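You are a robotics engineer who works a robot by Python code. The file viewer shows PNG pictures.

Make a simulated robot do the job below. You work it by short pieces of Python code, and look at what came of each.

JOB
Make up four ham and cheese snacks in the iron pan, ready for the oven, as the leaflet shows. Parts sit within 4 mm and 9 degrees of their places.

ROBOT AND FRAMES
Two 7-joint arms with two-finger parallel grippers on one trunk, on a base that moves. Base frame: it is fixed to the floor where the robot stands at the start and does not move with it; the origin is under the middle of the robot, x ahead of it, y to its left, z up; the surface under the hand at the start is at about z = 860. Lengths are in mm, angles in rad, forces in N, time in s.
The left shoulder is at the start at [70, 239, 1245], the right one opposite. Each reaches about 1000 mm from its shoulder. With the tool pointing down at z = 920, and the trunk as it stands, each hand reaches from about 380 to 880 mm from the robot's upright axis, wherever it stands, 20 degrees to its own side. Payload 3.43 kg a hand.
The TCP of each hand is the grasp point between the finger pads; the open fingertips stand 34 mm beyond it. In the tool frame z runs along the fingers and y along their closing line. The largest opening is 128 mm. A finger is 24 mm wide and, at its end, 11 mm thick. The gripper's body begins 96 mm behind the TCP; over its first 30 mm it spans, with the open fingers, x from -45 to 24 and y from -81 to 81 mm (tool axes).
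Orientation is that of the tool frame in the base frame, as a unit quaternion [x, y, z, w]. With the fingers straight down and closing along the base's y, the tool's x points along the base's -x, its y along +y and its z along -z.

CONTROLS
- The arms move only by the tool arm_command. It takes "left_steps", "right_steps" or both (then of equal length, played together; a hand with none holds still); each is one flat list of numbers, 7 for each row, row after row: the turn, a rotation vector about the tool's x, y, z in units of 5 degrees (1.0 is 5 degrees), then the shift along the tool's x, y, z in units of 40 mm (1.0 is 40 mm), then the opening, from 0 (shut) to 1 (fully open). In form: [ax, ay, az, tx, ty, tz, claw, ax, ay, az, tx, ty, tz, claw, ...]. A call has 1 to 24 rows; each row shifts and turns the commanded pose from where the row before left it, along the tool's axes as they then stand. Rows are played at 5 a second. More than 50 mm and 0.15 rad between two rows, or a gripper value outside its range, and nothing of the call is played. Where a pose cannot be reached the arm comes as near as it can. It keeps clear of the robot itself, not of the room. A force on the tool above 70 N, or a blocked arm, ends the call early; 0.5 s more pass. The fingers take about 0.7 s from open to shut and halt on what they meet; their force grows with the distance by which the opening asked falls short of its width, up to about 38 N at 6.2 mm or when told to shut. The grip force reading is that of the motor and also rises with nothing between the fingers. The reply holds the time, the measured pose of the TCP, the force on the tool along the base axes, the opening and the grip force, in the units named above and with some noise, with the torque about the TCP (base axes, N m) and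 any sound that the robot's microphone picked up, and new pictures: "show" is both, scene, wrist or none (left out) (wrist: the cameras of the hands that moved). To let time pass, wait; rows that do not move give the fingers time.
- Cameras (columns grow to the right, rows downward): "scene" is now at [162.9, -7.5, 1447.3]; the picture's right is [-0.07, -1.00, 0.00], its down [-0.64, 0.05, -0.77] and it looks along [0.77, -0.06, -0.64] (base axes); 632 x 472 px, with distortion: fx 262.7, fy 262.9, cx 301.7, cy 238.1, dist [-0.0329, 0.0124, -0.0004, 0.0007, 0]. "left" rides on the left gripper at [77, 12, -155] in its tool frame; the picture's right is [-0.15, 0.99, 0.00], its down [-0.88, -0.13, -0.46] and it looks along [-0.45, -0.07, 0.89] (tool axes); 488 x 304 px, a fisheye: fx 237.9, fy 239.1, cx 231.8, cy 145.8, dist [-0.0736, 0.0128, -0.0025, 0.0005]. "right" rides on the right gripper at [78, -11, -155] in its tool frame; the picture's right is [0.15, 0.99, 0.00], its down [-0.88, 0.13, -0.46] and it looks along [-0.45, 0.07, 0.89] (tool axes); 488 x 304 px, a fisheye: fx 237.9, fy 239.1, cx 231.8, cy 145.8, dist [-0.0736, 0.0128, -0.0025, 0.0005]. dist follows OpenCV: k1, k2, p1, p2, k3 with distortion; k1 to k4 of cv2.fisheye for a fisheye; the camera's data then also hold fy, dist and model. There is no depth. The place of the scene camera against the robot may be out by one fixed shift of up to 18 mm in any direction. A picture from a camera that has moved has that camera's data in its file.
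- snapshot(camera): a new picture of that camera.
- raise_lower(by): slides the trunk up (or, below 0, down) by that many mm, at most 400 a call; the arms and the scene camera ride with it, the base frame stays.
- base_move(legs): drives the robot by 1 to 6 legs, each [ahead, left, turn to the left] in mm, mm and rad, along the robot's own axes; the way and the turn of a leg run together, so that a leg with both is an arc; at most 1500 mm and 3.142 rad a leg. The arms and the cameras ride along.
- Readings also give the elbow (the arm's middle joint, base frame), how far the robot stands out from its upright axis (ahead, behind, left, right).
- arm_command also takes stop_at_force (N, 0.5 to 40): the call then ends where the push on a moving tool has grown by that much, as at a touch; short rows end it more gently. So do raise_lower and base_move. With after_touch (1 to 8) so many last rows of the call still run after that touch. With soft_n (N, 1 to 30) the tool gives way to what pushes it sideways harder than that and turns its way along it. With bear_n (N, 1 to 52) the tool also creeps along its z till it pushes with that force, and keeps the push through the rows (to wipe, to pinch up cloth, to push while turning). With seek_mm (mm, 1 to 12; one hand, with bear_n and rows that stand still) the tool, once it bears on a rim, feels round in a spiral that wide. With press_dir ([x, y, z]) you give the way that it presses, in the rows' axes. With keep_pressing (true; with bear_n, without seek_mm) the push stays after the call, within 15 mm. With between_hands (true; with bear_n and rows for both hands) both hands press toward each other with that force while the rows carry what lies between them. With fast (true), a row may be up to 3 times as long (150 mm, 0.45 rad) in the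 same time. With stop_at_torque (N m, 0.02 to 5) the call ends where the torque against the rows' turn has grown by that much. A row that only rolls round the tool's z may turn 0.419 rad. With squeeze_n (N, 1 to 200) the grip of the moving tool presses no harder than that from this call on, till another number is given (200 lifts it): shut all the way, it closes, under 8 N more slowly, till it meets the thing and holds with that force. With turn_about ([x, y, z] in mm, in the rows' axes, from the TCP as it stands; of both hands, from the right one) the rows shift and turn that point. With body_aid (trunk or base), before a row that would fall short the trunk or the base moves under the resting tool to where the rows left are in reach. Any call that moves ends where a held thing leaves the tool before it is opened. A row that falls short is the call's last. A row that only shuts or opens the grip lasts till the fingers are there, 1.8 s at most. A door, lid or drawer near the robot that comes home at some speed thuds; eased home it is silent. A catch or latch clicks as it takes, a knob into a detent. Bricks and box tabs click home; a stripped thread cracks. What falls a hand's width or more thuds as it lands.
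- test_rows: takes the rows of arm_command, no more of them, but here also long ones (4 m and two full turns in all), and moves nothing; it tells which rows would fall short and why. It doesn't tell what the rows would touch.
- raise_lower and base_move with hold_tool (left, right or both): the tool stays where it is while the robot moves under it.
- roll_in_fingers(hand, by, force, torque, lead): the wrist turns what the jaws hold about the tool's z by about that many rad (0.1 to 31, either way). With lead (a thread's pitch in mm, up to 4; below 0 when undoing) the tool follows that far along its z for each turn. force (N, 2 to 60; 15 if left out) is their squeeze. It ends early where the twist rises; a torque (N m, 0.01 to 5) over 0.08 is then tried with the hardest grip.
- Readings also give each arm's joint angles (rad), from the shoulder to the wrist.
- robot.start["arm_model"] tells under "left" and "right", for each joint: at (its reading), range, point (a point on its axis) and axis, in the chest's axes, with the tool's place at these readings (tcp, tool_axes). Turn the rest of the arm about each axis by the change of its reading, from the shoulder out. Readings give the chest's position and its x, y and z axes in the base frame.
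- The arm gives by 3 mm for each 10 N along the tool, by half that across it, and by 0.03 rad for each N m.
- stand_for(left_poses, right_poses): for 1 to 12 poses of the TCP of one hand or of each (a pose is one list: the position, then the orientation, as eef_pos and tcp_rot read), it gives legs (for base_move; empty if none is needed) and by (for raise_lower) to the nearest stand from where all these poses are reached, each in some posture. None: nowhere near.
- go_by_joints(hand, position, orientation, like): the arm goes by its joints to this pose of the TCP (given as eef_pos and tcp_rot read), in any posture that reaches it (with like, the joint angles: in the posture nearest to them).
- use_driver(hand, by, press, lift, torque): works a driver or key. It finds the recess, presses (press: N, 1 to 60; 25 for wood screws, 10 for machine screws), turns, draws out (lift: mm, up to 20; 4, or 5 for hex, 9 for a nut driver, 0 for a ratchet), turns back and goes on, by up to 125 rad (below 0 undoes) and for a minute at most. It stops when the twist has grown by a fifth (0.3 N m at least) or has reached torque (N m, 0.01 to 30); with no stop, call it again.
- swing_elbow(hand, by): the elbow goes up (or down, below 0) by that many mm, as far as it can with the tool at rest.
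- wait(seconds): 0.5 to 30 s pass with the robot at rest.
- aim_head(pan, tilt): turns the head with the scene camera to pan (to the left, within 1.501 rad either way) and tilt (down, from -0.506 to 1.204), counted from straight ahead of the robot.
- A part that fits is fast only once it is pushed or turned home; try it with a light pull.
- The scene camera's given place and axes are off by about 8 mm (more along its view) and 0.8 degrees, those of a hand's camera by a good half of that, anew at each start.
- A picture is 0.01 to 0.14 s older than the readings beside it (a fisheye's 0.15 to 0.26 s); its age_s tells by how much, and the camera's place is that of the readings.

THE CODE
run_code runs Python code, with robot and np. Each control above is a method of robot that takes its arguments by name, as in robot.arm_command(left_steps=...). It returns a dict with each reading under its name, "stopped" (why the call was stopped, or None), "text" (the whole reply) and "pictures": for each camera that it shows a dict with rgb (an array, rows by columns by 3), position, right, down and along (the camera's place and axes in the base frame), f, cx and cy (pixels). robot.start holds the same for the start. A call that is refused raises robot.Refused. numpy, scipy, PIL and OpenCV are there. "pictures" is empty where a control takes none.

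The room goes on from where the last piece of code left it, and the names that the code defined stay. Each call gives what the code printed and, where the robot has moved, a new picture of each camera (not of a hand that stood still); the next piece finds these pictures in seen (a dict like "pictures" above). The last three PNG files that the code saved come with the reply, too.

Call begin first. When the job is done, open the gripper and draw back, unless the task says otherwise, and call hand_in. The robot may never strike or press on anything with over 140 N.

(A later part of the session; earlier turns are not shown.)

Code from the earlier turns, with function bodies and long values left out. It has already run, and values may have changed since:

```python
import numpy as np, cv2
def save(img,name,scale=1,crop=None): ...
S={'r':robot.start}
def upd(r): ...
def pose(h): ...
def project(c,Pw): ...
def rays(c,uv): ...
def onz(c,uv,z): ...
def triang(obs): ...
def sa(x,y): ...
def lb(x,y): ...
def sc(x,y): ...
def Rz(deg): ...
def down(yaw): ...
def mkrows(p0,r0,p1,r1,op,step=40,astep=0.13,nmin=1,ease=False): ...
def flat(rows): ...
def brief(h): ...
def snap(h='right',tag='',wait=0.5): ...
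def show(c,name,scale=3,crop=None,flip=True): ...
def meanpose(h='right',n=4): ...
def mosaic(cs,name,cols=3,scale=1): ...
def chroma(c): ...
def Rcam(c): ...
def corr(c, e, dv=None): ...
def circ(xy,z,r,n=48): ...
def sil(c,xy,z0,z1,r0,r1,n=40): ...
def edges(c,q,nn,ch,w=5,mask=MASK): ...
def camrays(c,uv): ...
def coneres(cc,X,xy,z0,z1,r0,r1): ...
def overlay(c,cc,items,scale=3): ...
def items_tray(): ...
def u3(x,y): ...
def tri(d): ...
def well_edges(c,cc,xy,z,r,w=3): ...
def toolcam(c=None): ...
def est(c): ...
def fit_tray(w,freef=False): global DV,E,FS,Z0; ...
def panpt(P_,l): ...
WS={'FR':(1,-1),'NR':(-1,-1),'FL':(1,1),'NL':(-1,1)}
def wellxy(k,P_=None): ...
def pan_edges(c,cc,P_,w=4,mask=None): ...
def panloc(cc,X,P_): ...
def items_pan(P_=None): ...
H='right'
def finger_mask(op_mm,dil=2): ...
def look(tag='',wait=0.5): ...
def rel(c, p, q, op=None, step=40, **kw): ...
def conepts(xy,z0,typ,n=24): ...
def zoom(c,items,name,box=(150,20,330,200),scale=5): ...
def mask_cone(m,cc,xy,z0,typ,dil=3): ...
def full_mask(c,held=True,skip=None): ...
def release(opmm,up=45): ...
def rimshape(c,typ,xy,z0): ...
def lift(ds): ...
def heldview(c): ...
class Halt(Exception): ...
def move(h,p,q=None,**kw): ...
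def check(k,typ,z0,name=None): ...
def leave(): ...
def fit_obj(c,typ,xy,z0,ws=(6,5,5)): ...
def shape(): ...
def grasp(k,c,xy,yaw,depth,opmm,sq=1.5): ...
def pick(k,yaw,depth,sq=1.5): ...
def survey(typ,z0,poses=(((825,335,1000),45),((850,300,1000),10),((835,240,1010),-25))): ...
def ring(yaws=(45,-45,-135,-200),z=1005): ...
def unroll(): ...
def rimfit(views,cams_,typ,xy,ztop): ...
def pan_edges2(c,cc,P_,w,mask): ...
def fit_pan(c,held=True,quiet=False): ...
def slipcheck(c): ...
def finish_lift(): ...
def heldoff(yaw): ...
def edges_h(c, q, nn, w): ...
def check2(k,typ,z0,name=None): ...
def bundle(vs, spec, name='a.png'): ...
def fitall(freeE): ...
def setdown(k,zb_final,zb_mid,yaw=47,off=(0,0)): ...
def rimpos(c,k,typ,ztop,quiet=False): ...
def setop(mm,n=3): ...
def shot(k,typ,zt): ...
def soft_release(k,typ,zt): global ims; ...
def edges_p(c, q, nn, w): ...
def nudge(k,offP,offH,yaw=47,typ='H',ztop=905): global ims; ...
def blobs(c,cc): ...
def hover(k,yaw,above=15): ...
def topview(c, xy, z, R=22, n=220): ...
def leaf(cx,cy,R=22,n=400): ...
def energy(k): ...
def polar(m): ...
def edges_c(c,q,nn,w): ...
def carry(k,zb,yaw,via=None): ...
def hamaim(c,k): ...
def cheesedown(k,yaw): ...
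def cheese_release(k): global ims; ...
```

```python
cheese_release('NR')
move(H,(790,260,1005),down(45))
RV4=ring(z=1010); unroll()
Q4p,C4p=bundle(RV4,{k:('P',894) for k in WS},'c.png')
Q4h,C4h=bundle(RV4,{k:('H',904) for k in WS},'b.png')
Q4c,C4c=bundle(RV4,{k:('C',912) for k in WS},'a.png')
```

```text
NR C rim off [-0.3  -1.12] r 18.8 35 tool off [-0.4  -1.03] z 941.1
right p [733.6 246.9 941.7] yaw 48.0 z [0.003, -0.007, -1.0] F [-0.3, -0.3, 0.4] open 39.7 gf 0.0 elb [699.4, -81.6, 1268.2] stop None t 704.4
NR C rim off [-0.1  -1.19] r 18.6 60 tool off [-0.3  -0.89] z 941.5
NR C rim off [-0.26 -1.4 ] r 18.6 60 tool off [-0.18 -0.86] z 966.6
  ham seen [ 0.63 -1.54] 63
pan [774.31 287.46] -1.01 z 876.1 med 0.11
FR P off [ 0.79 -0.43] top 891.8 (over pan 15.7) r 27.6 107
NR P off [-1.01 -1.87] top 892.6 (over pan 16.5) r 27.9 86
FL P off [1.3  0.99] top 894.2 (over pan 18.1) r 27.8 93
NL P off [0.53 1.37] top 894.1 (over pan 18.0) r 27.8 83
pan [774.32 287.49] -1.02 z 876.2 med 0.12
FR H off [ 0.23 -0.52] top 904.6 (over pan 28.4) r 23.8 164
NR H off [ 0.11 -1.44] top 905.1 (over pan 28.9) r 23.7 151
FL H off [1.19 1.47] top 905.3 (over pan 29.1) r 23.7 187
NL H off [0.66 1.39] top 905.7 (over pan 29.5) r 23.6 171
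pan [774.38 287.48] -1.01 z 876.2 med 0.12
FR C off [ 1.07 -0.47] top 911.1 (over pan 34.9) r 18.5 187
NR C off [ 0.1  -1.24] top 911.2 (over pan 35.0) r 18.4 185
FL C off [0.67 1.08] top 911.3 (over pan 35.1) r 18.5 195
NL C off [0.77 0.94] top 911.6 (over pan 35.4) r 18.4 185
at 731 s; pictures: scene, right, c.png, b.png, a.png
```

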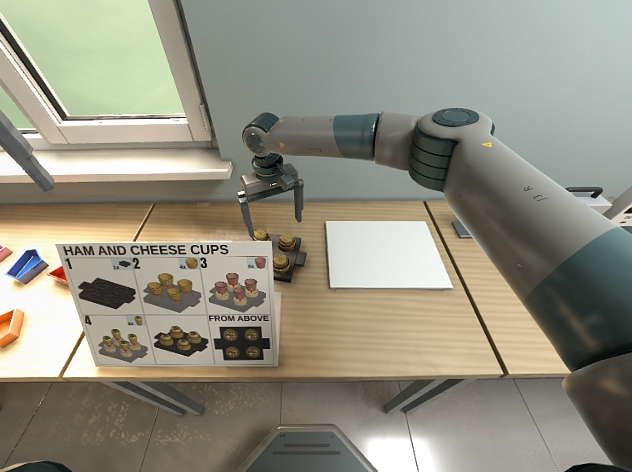

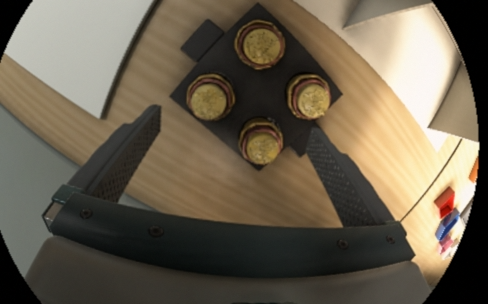

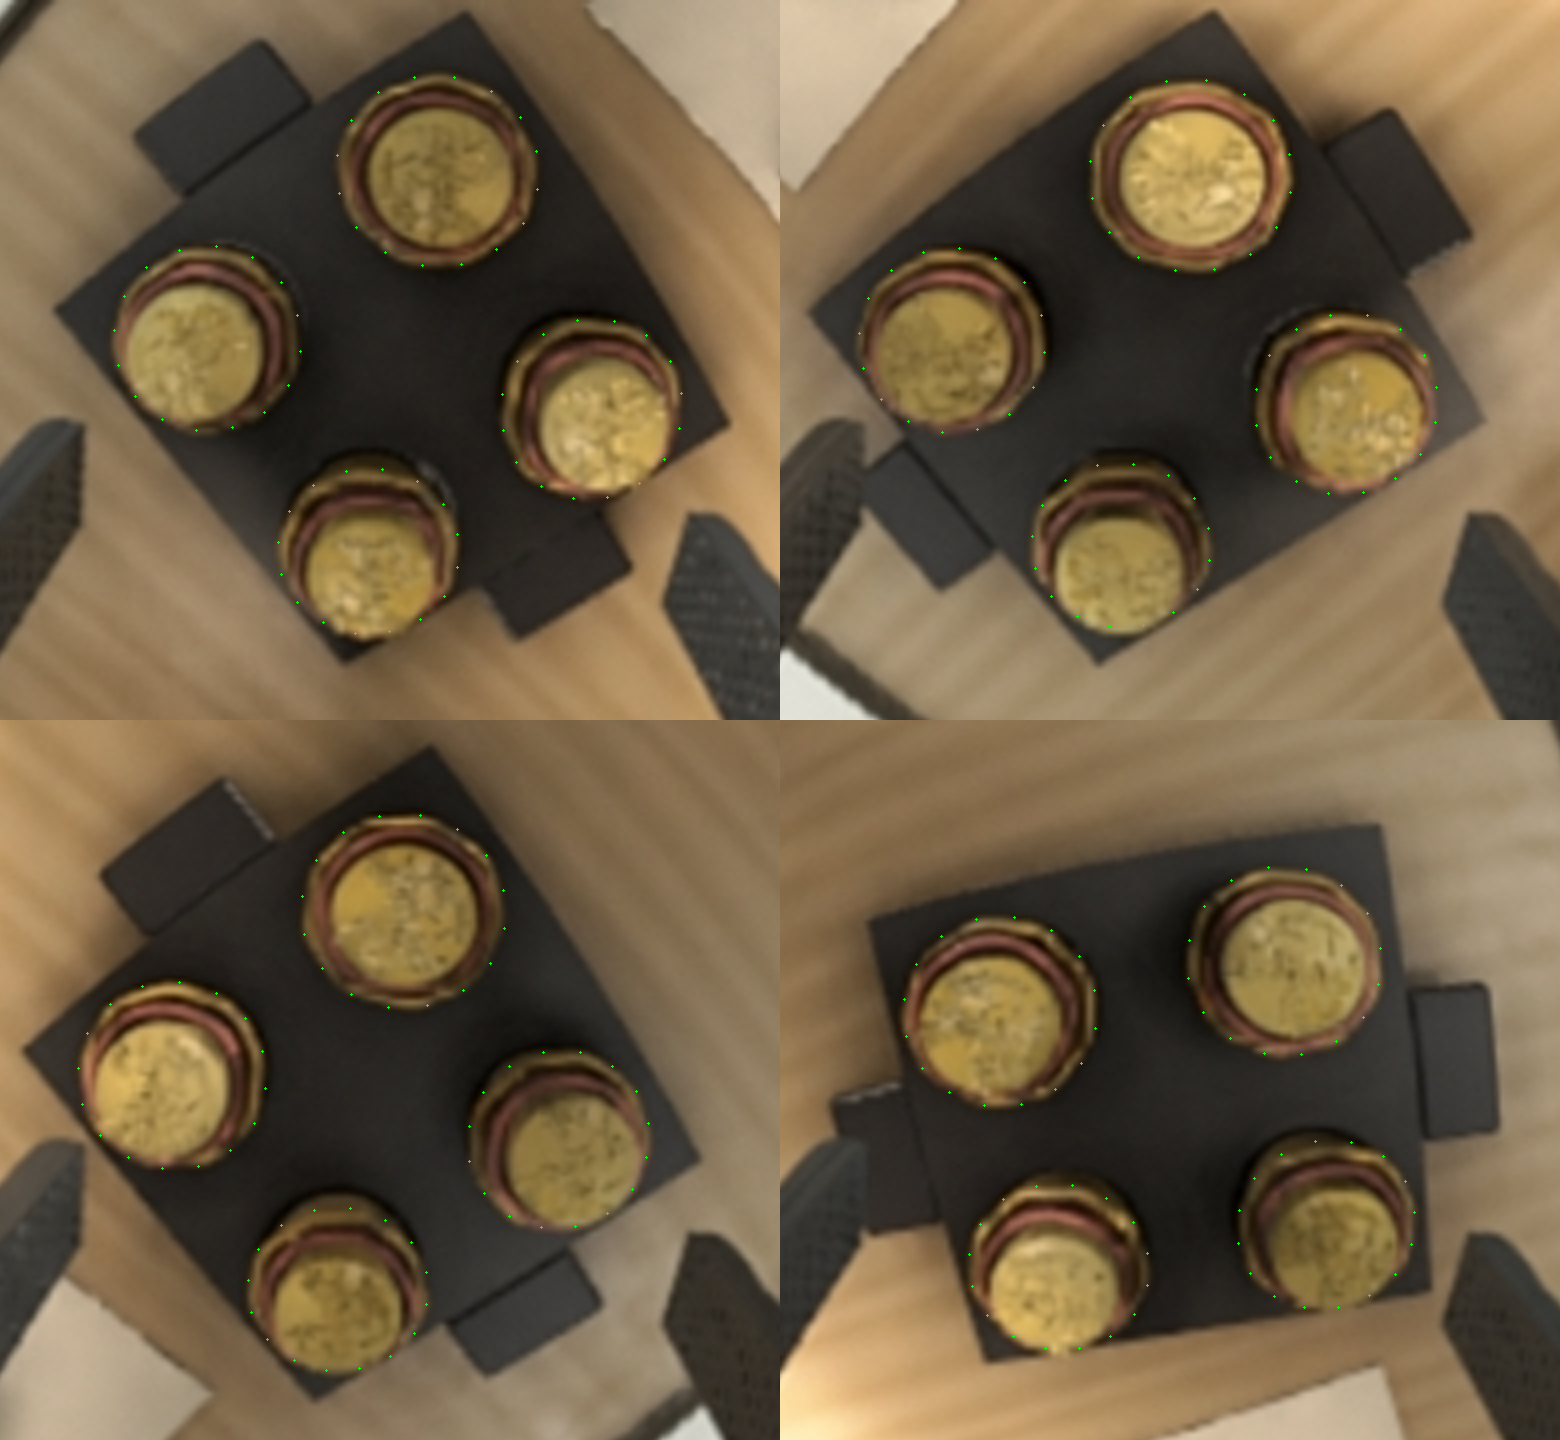

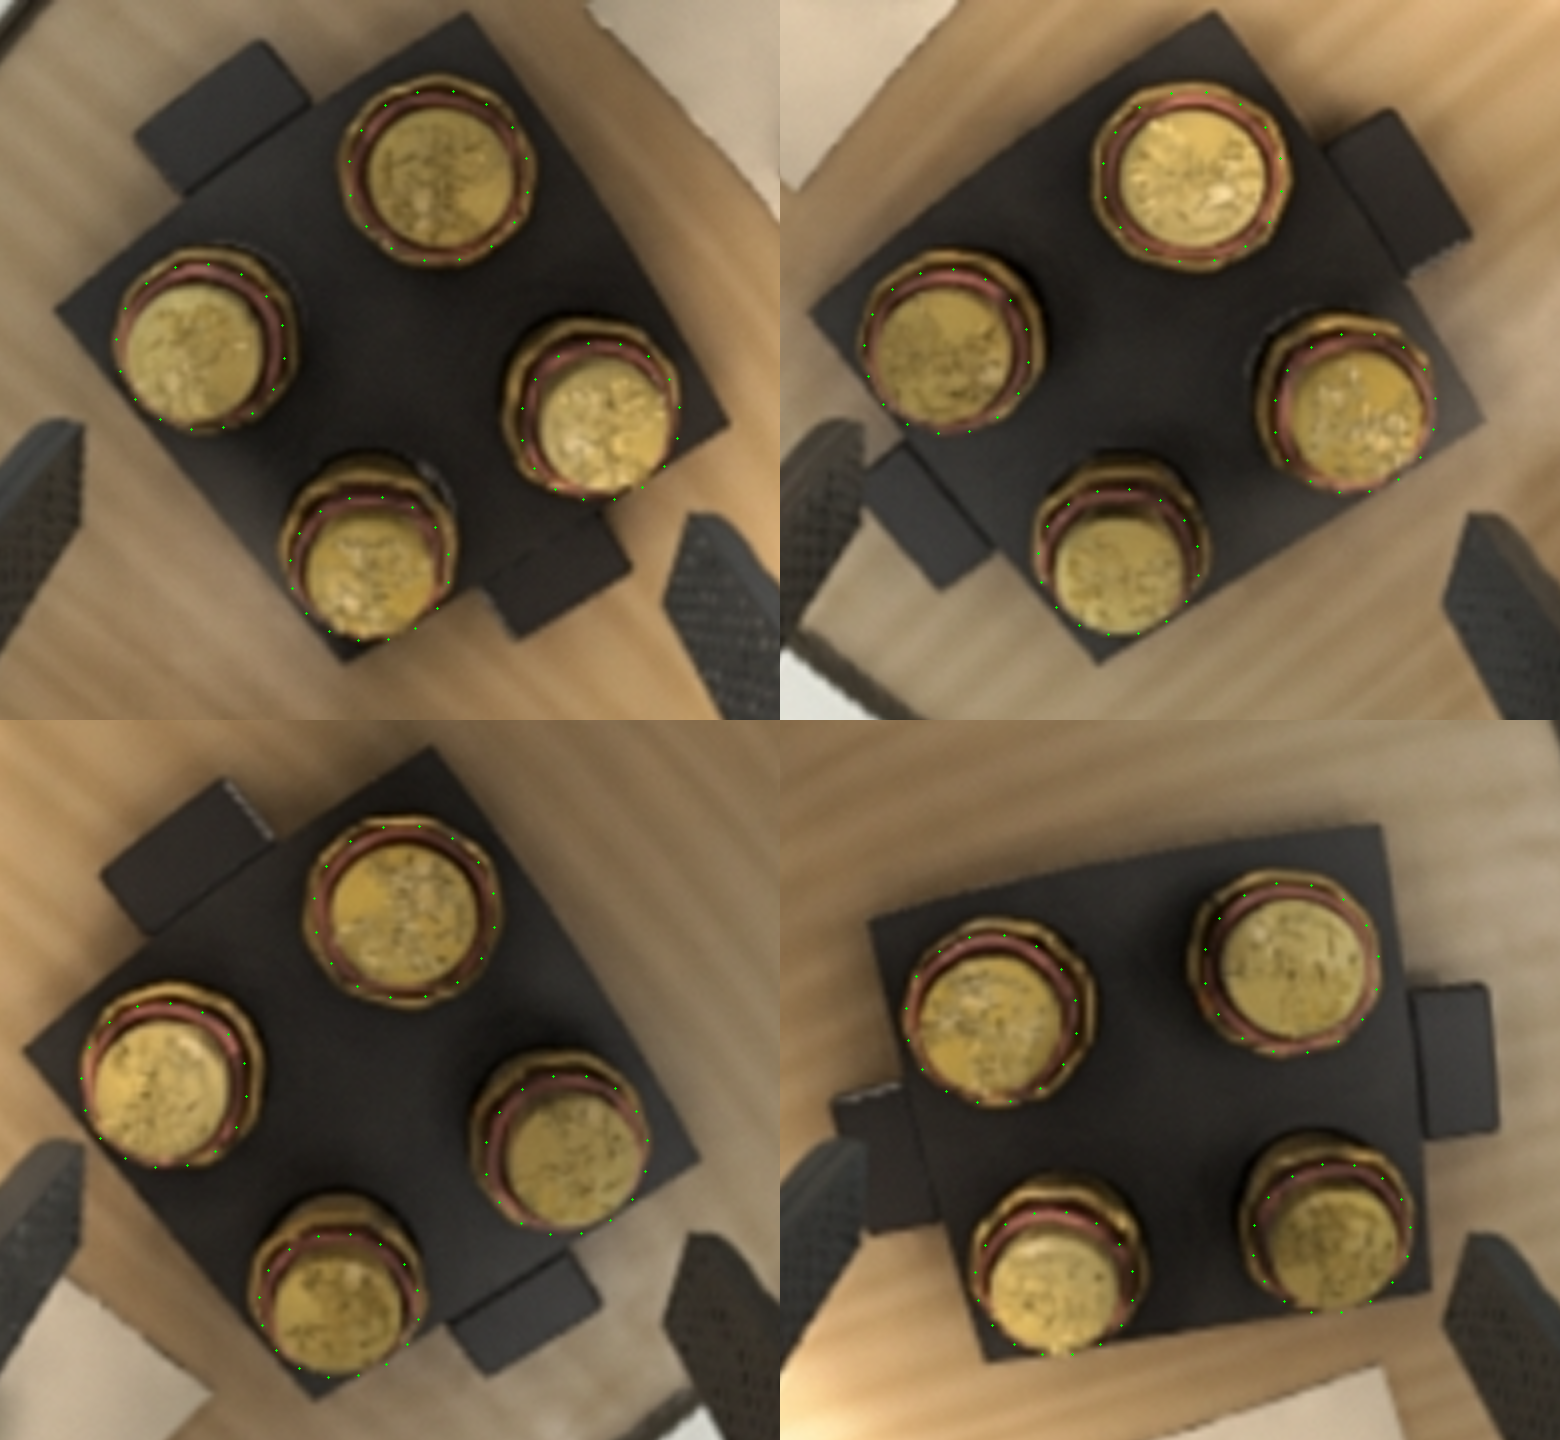

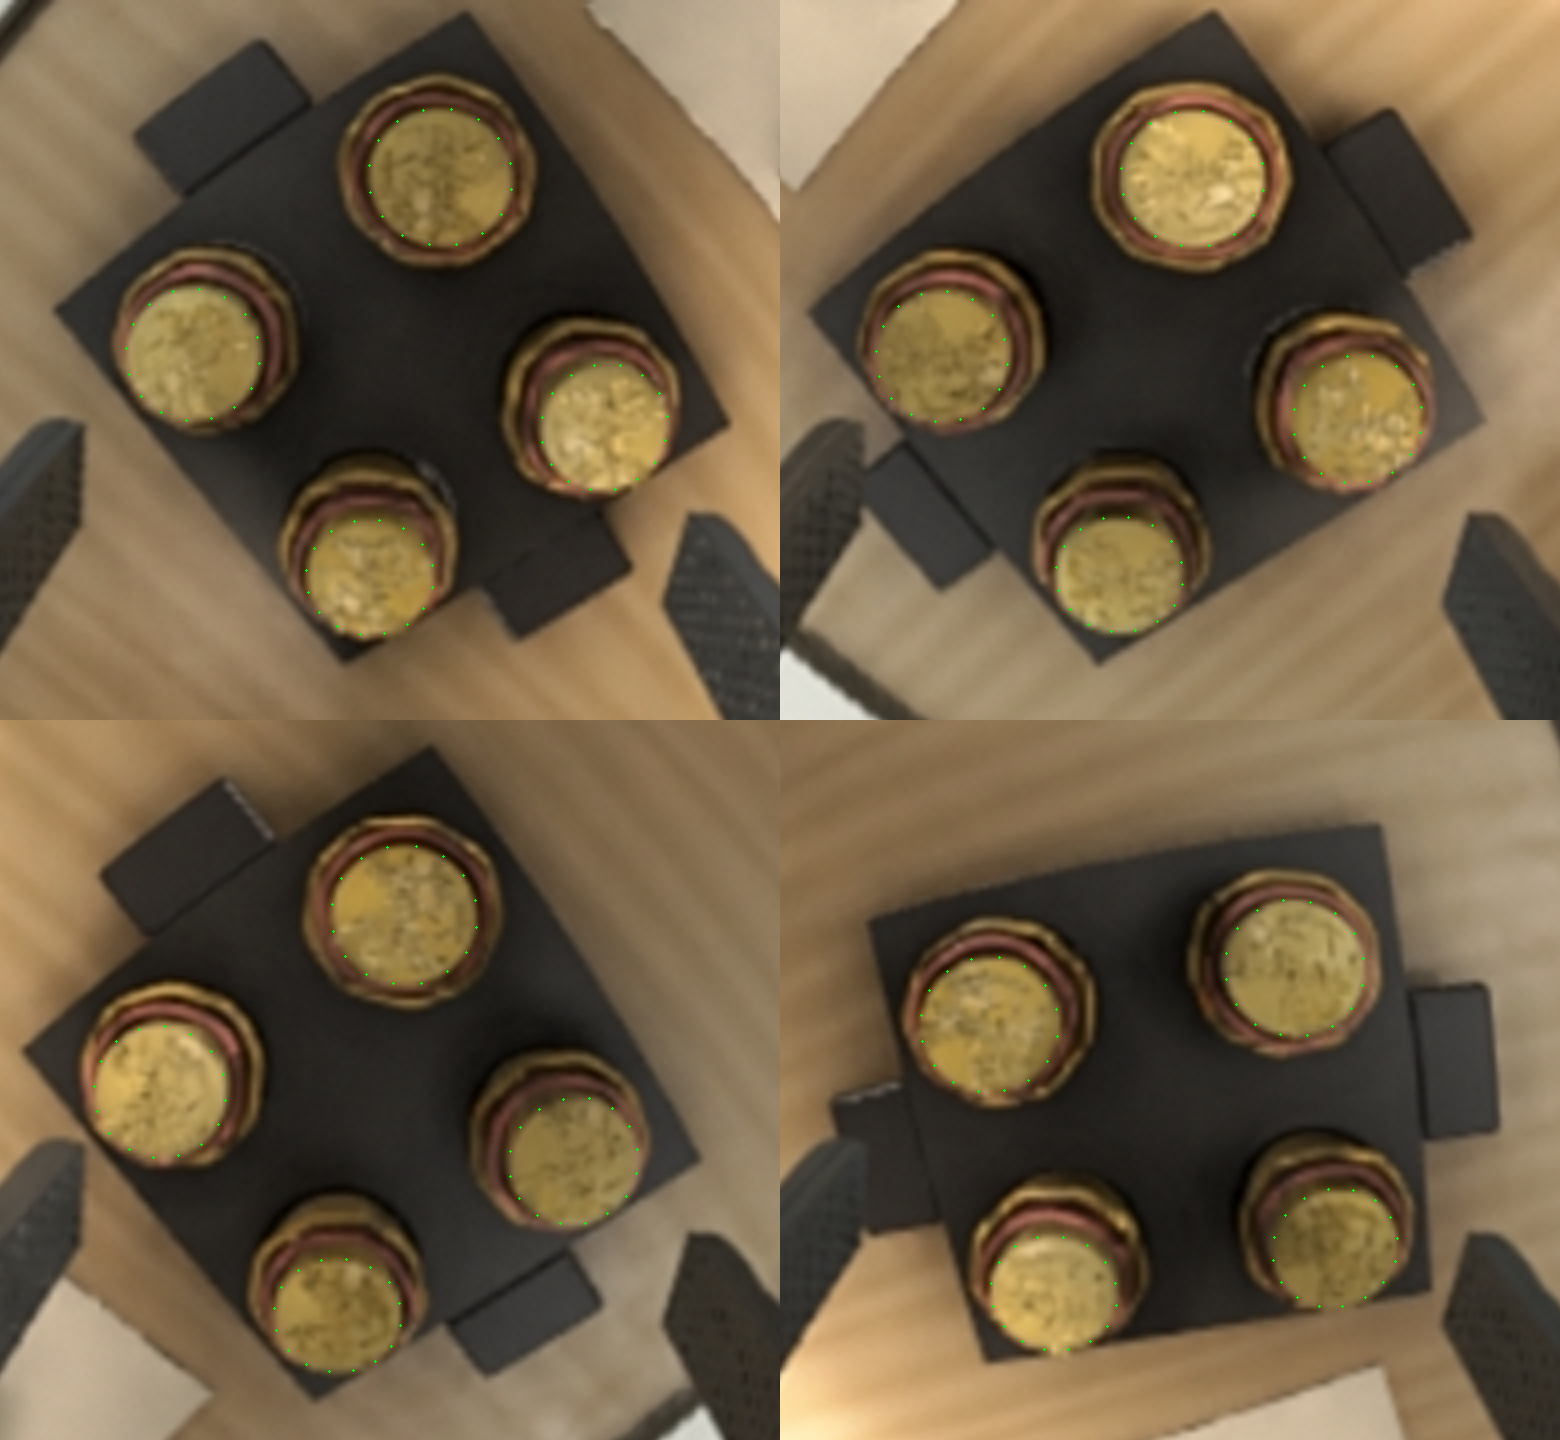

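```python
move(H,(800,150,1010),down(45))
c=look('final'); a=cv2.resize(c['rgb'][50:215,165:345],None,fx=5,fy=5,interpolation=cv2.INTER_CUBIC)
move(H,(800,0,1080),down(20))
move(H,(700,-160,1220),down(10),op=1.0); brief(H)
r=upd(robot.wait(seconds=3)); 
s=robot.snapshot(camera='scene')['pictures']['scene']
b=cv2.resize(s['rgb'][205:315,215:345],None,fx=7.5,fy=7.5,interpolation=cv2.INTER_CUBIC)
save(np.hstack([a,b[:825]]),'a.png'); brief('left')
```

```text
right p [ 701.5 -160.  1220.7] yaw 10.3 z [-0.001, -0.006, -1.0] F [0.7, 0.5, 0.0] open 128.1 gf 0.1 elb [569.9, -464.9, 1403.0] stop None t 738.1
left p [ 474.9  528.3 1331.3] yaw 40.6 z [0.003, -0.001, -1.0] F [-0.2, -0.5, 0.7] open 127.9 gf 0.1 elb [253.8, 736.0, 1410.6] stop None t 741.1
at 741 s; pictures: scene, right, a.png
```

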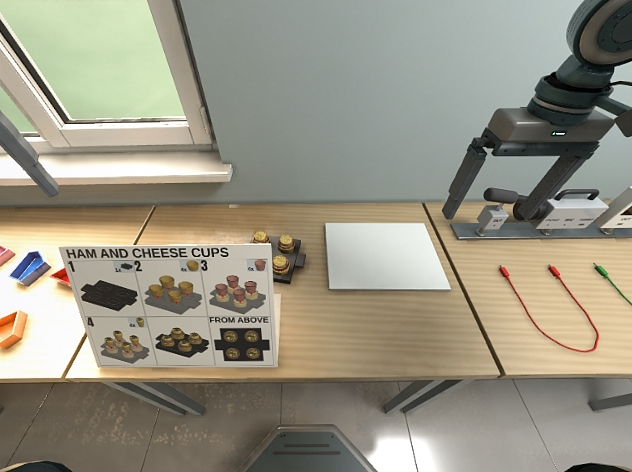

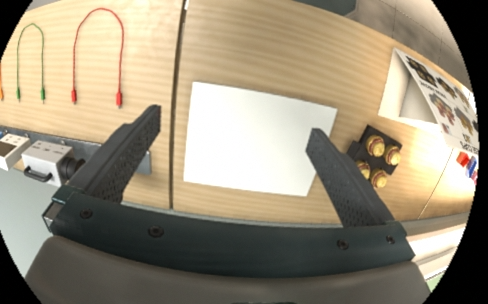

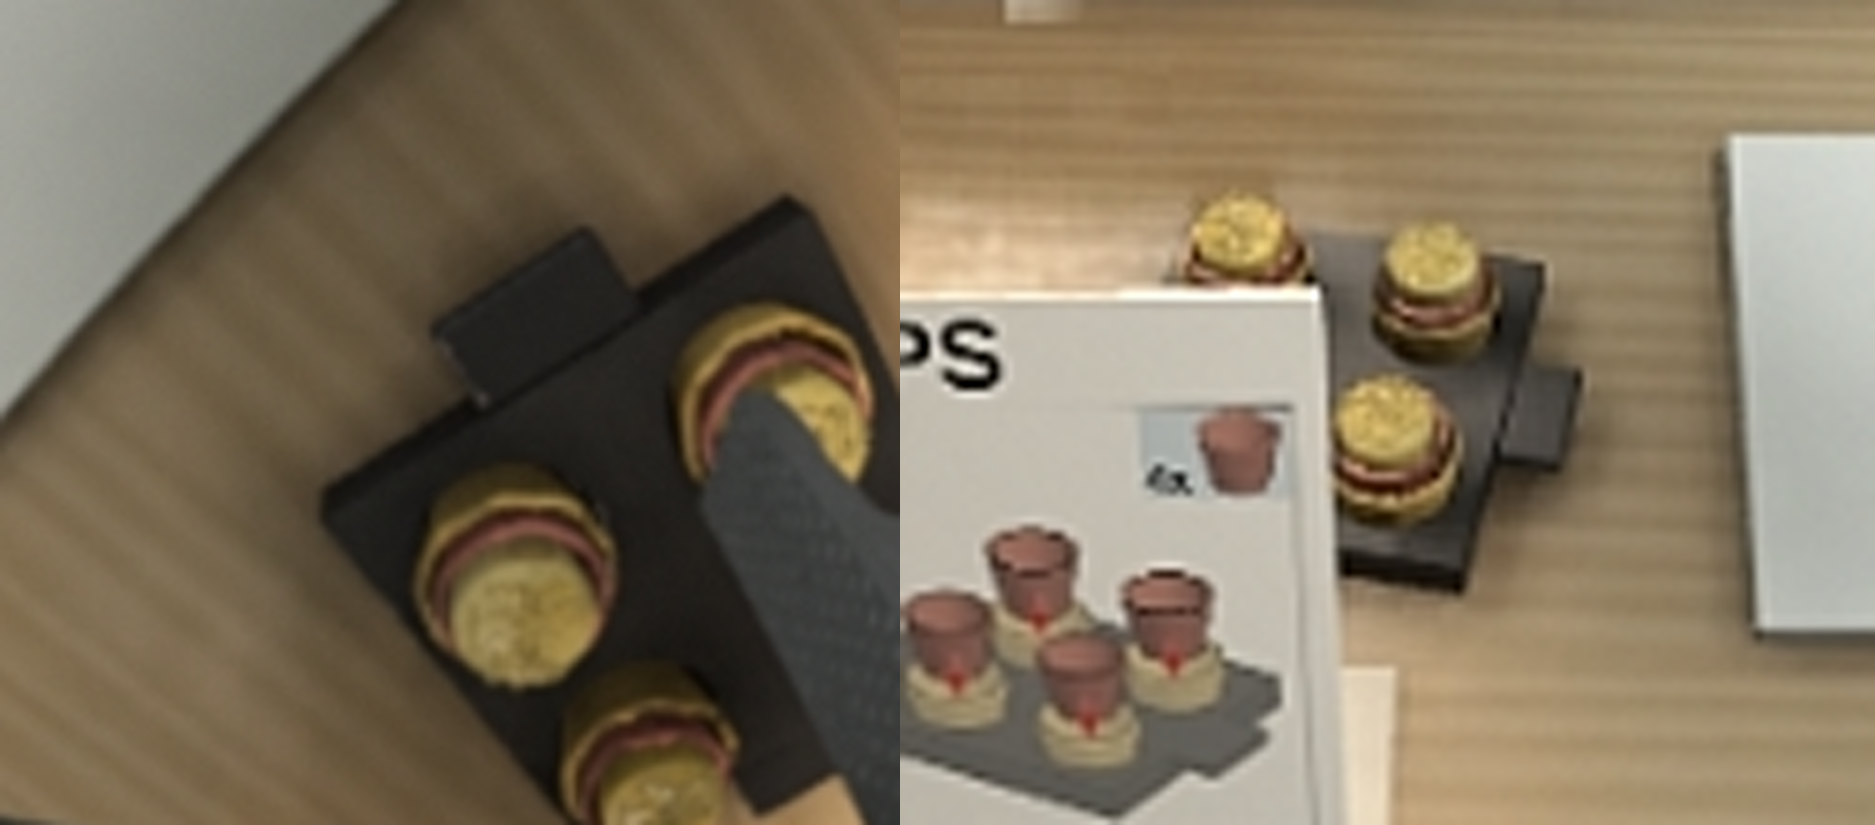

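Request:
hand_in()

```text
Handed in.
```

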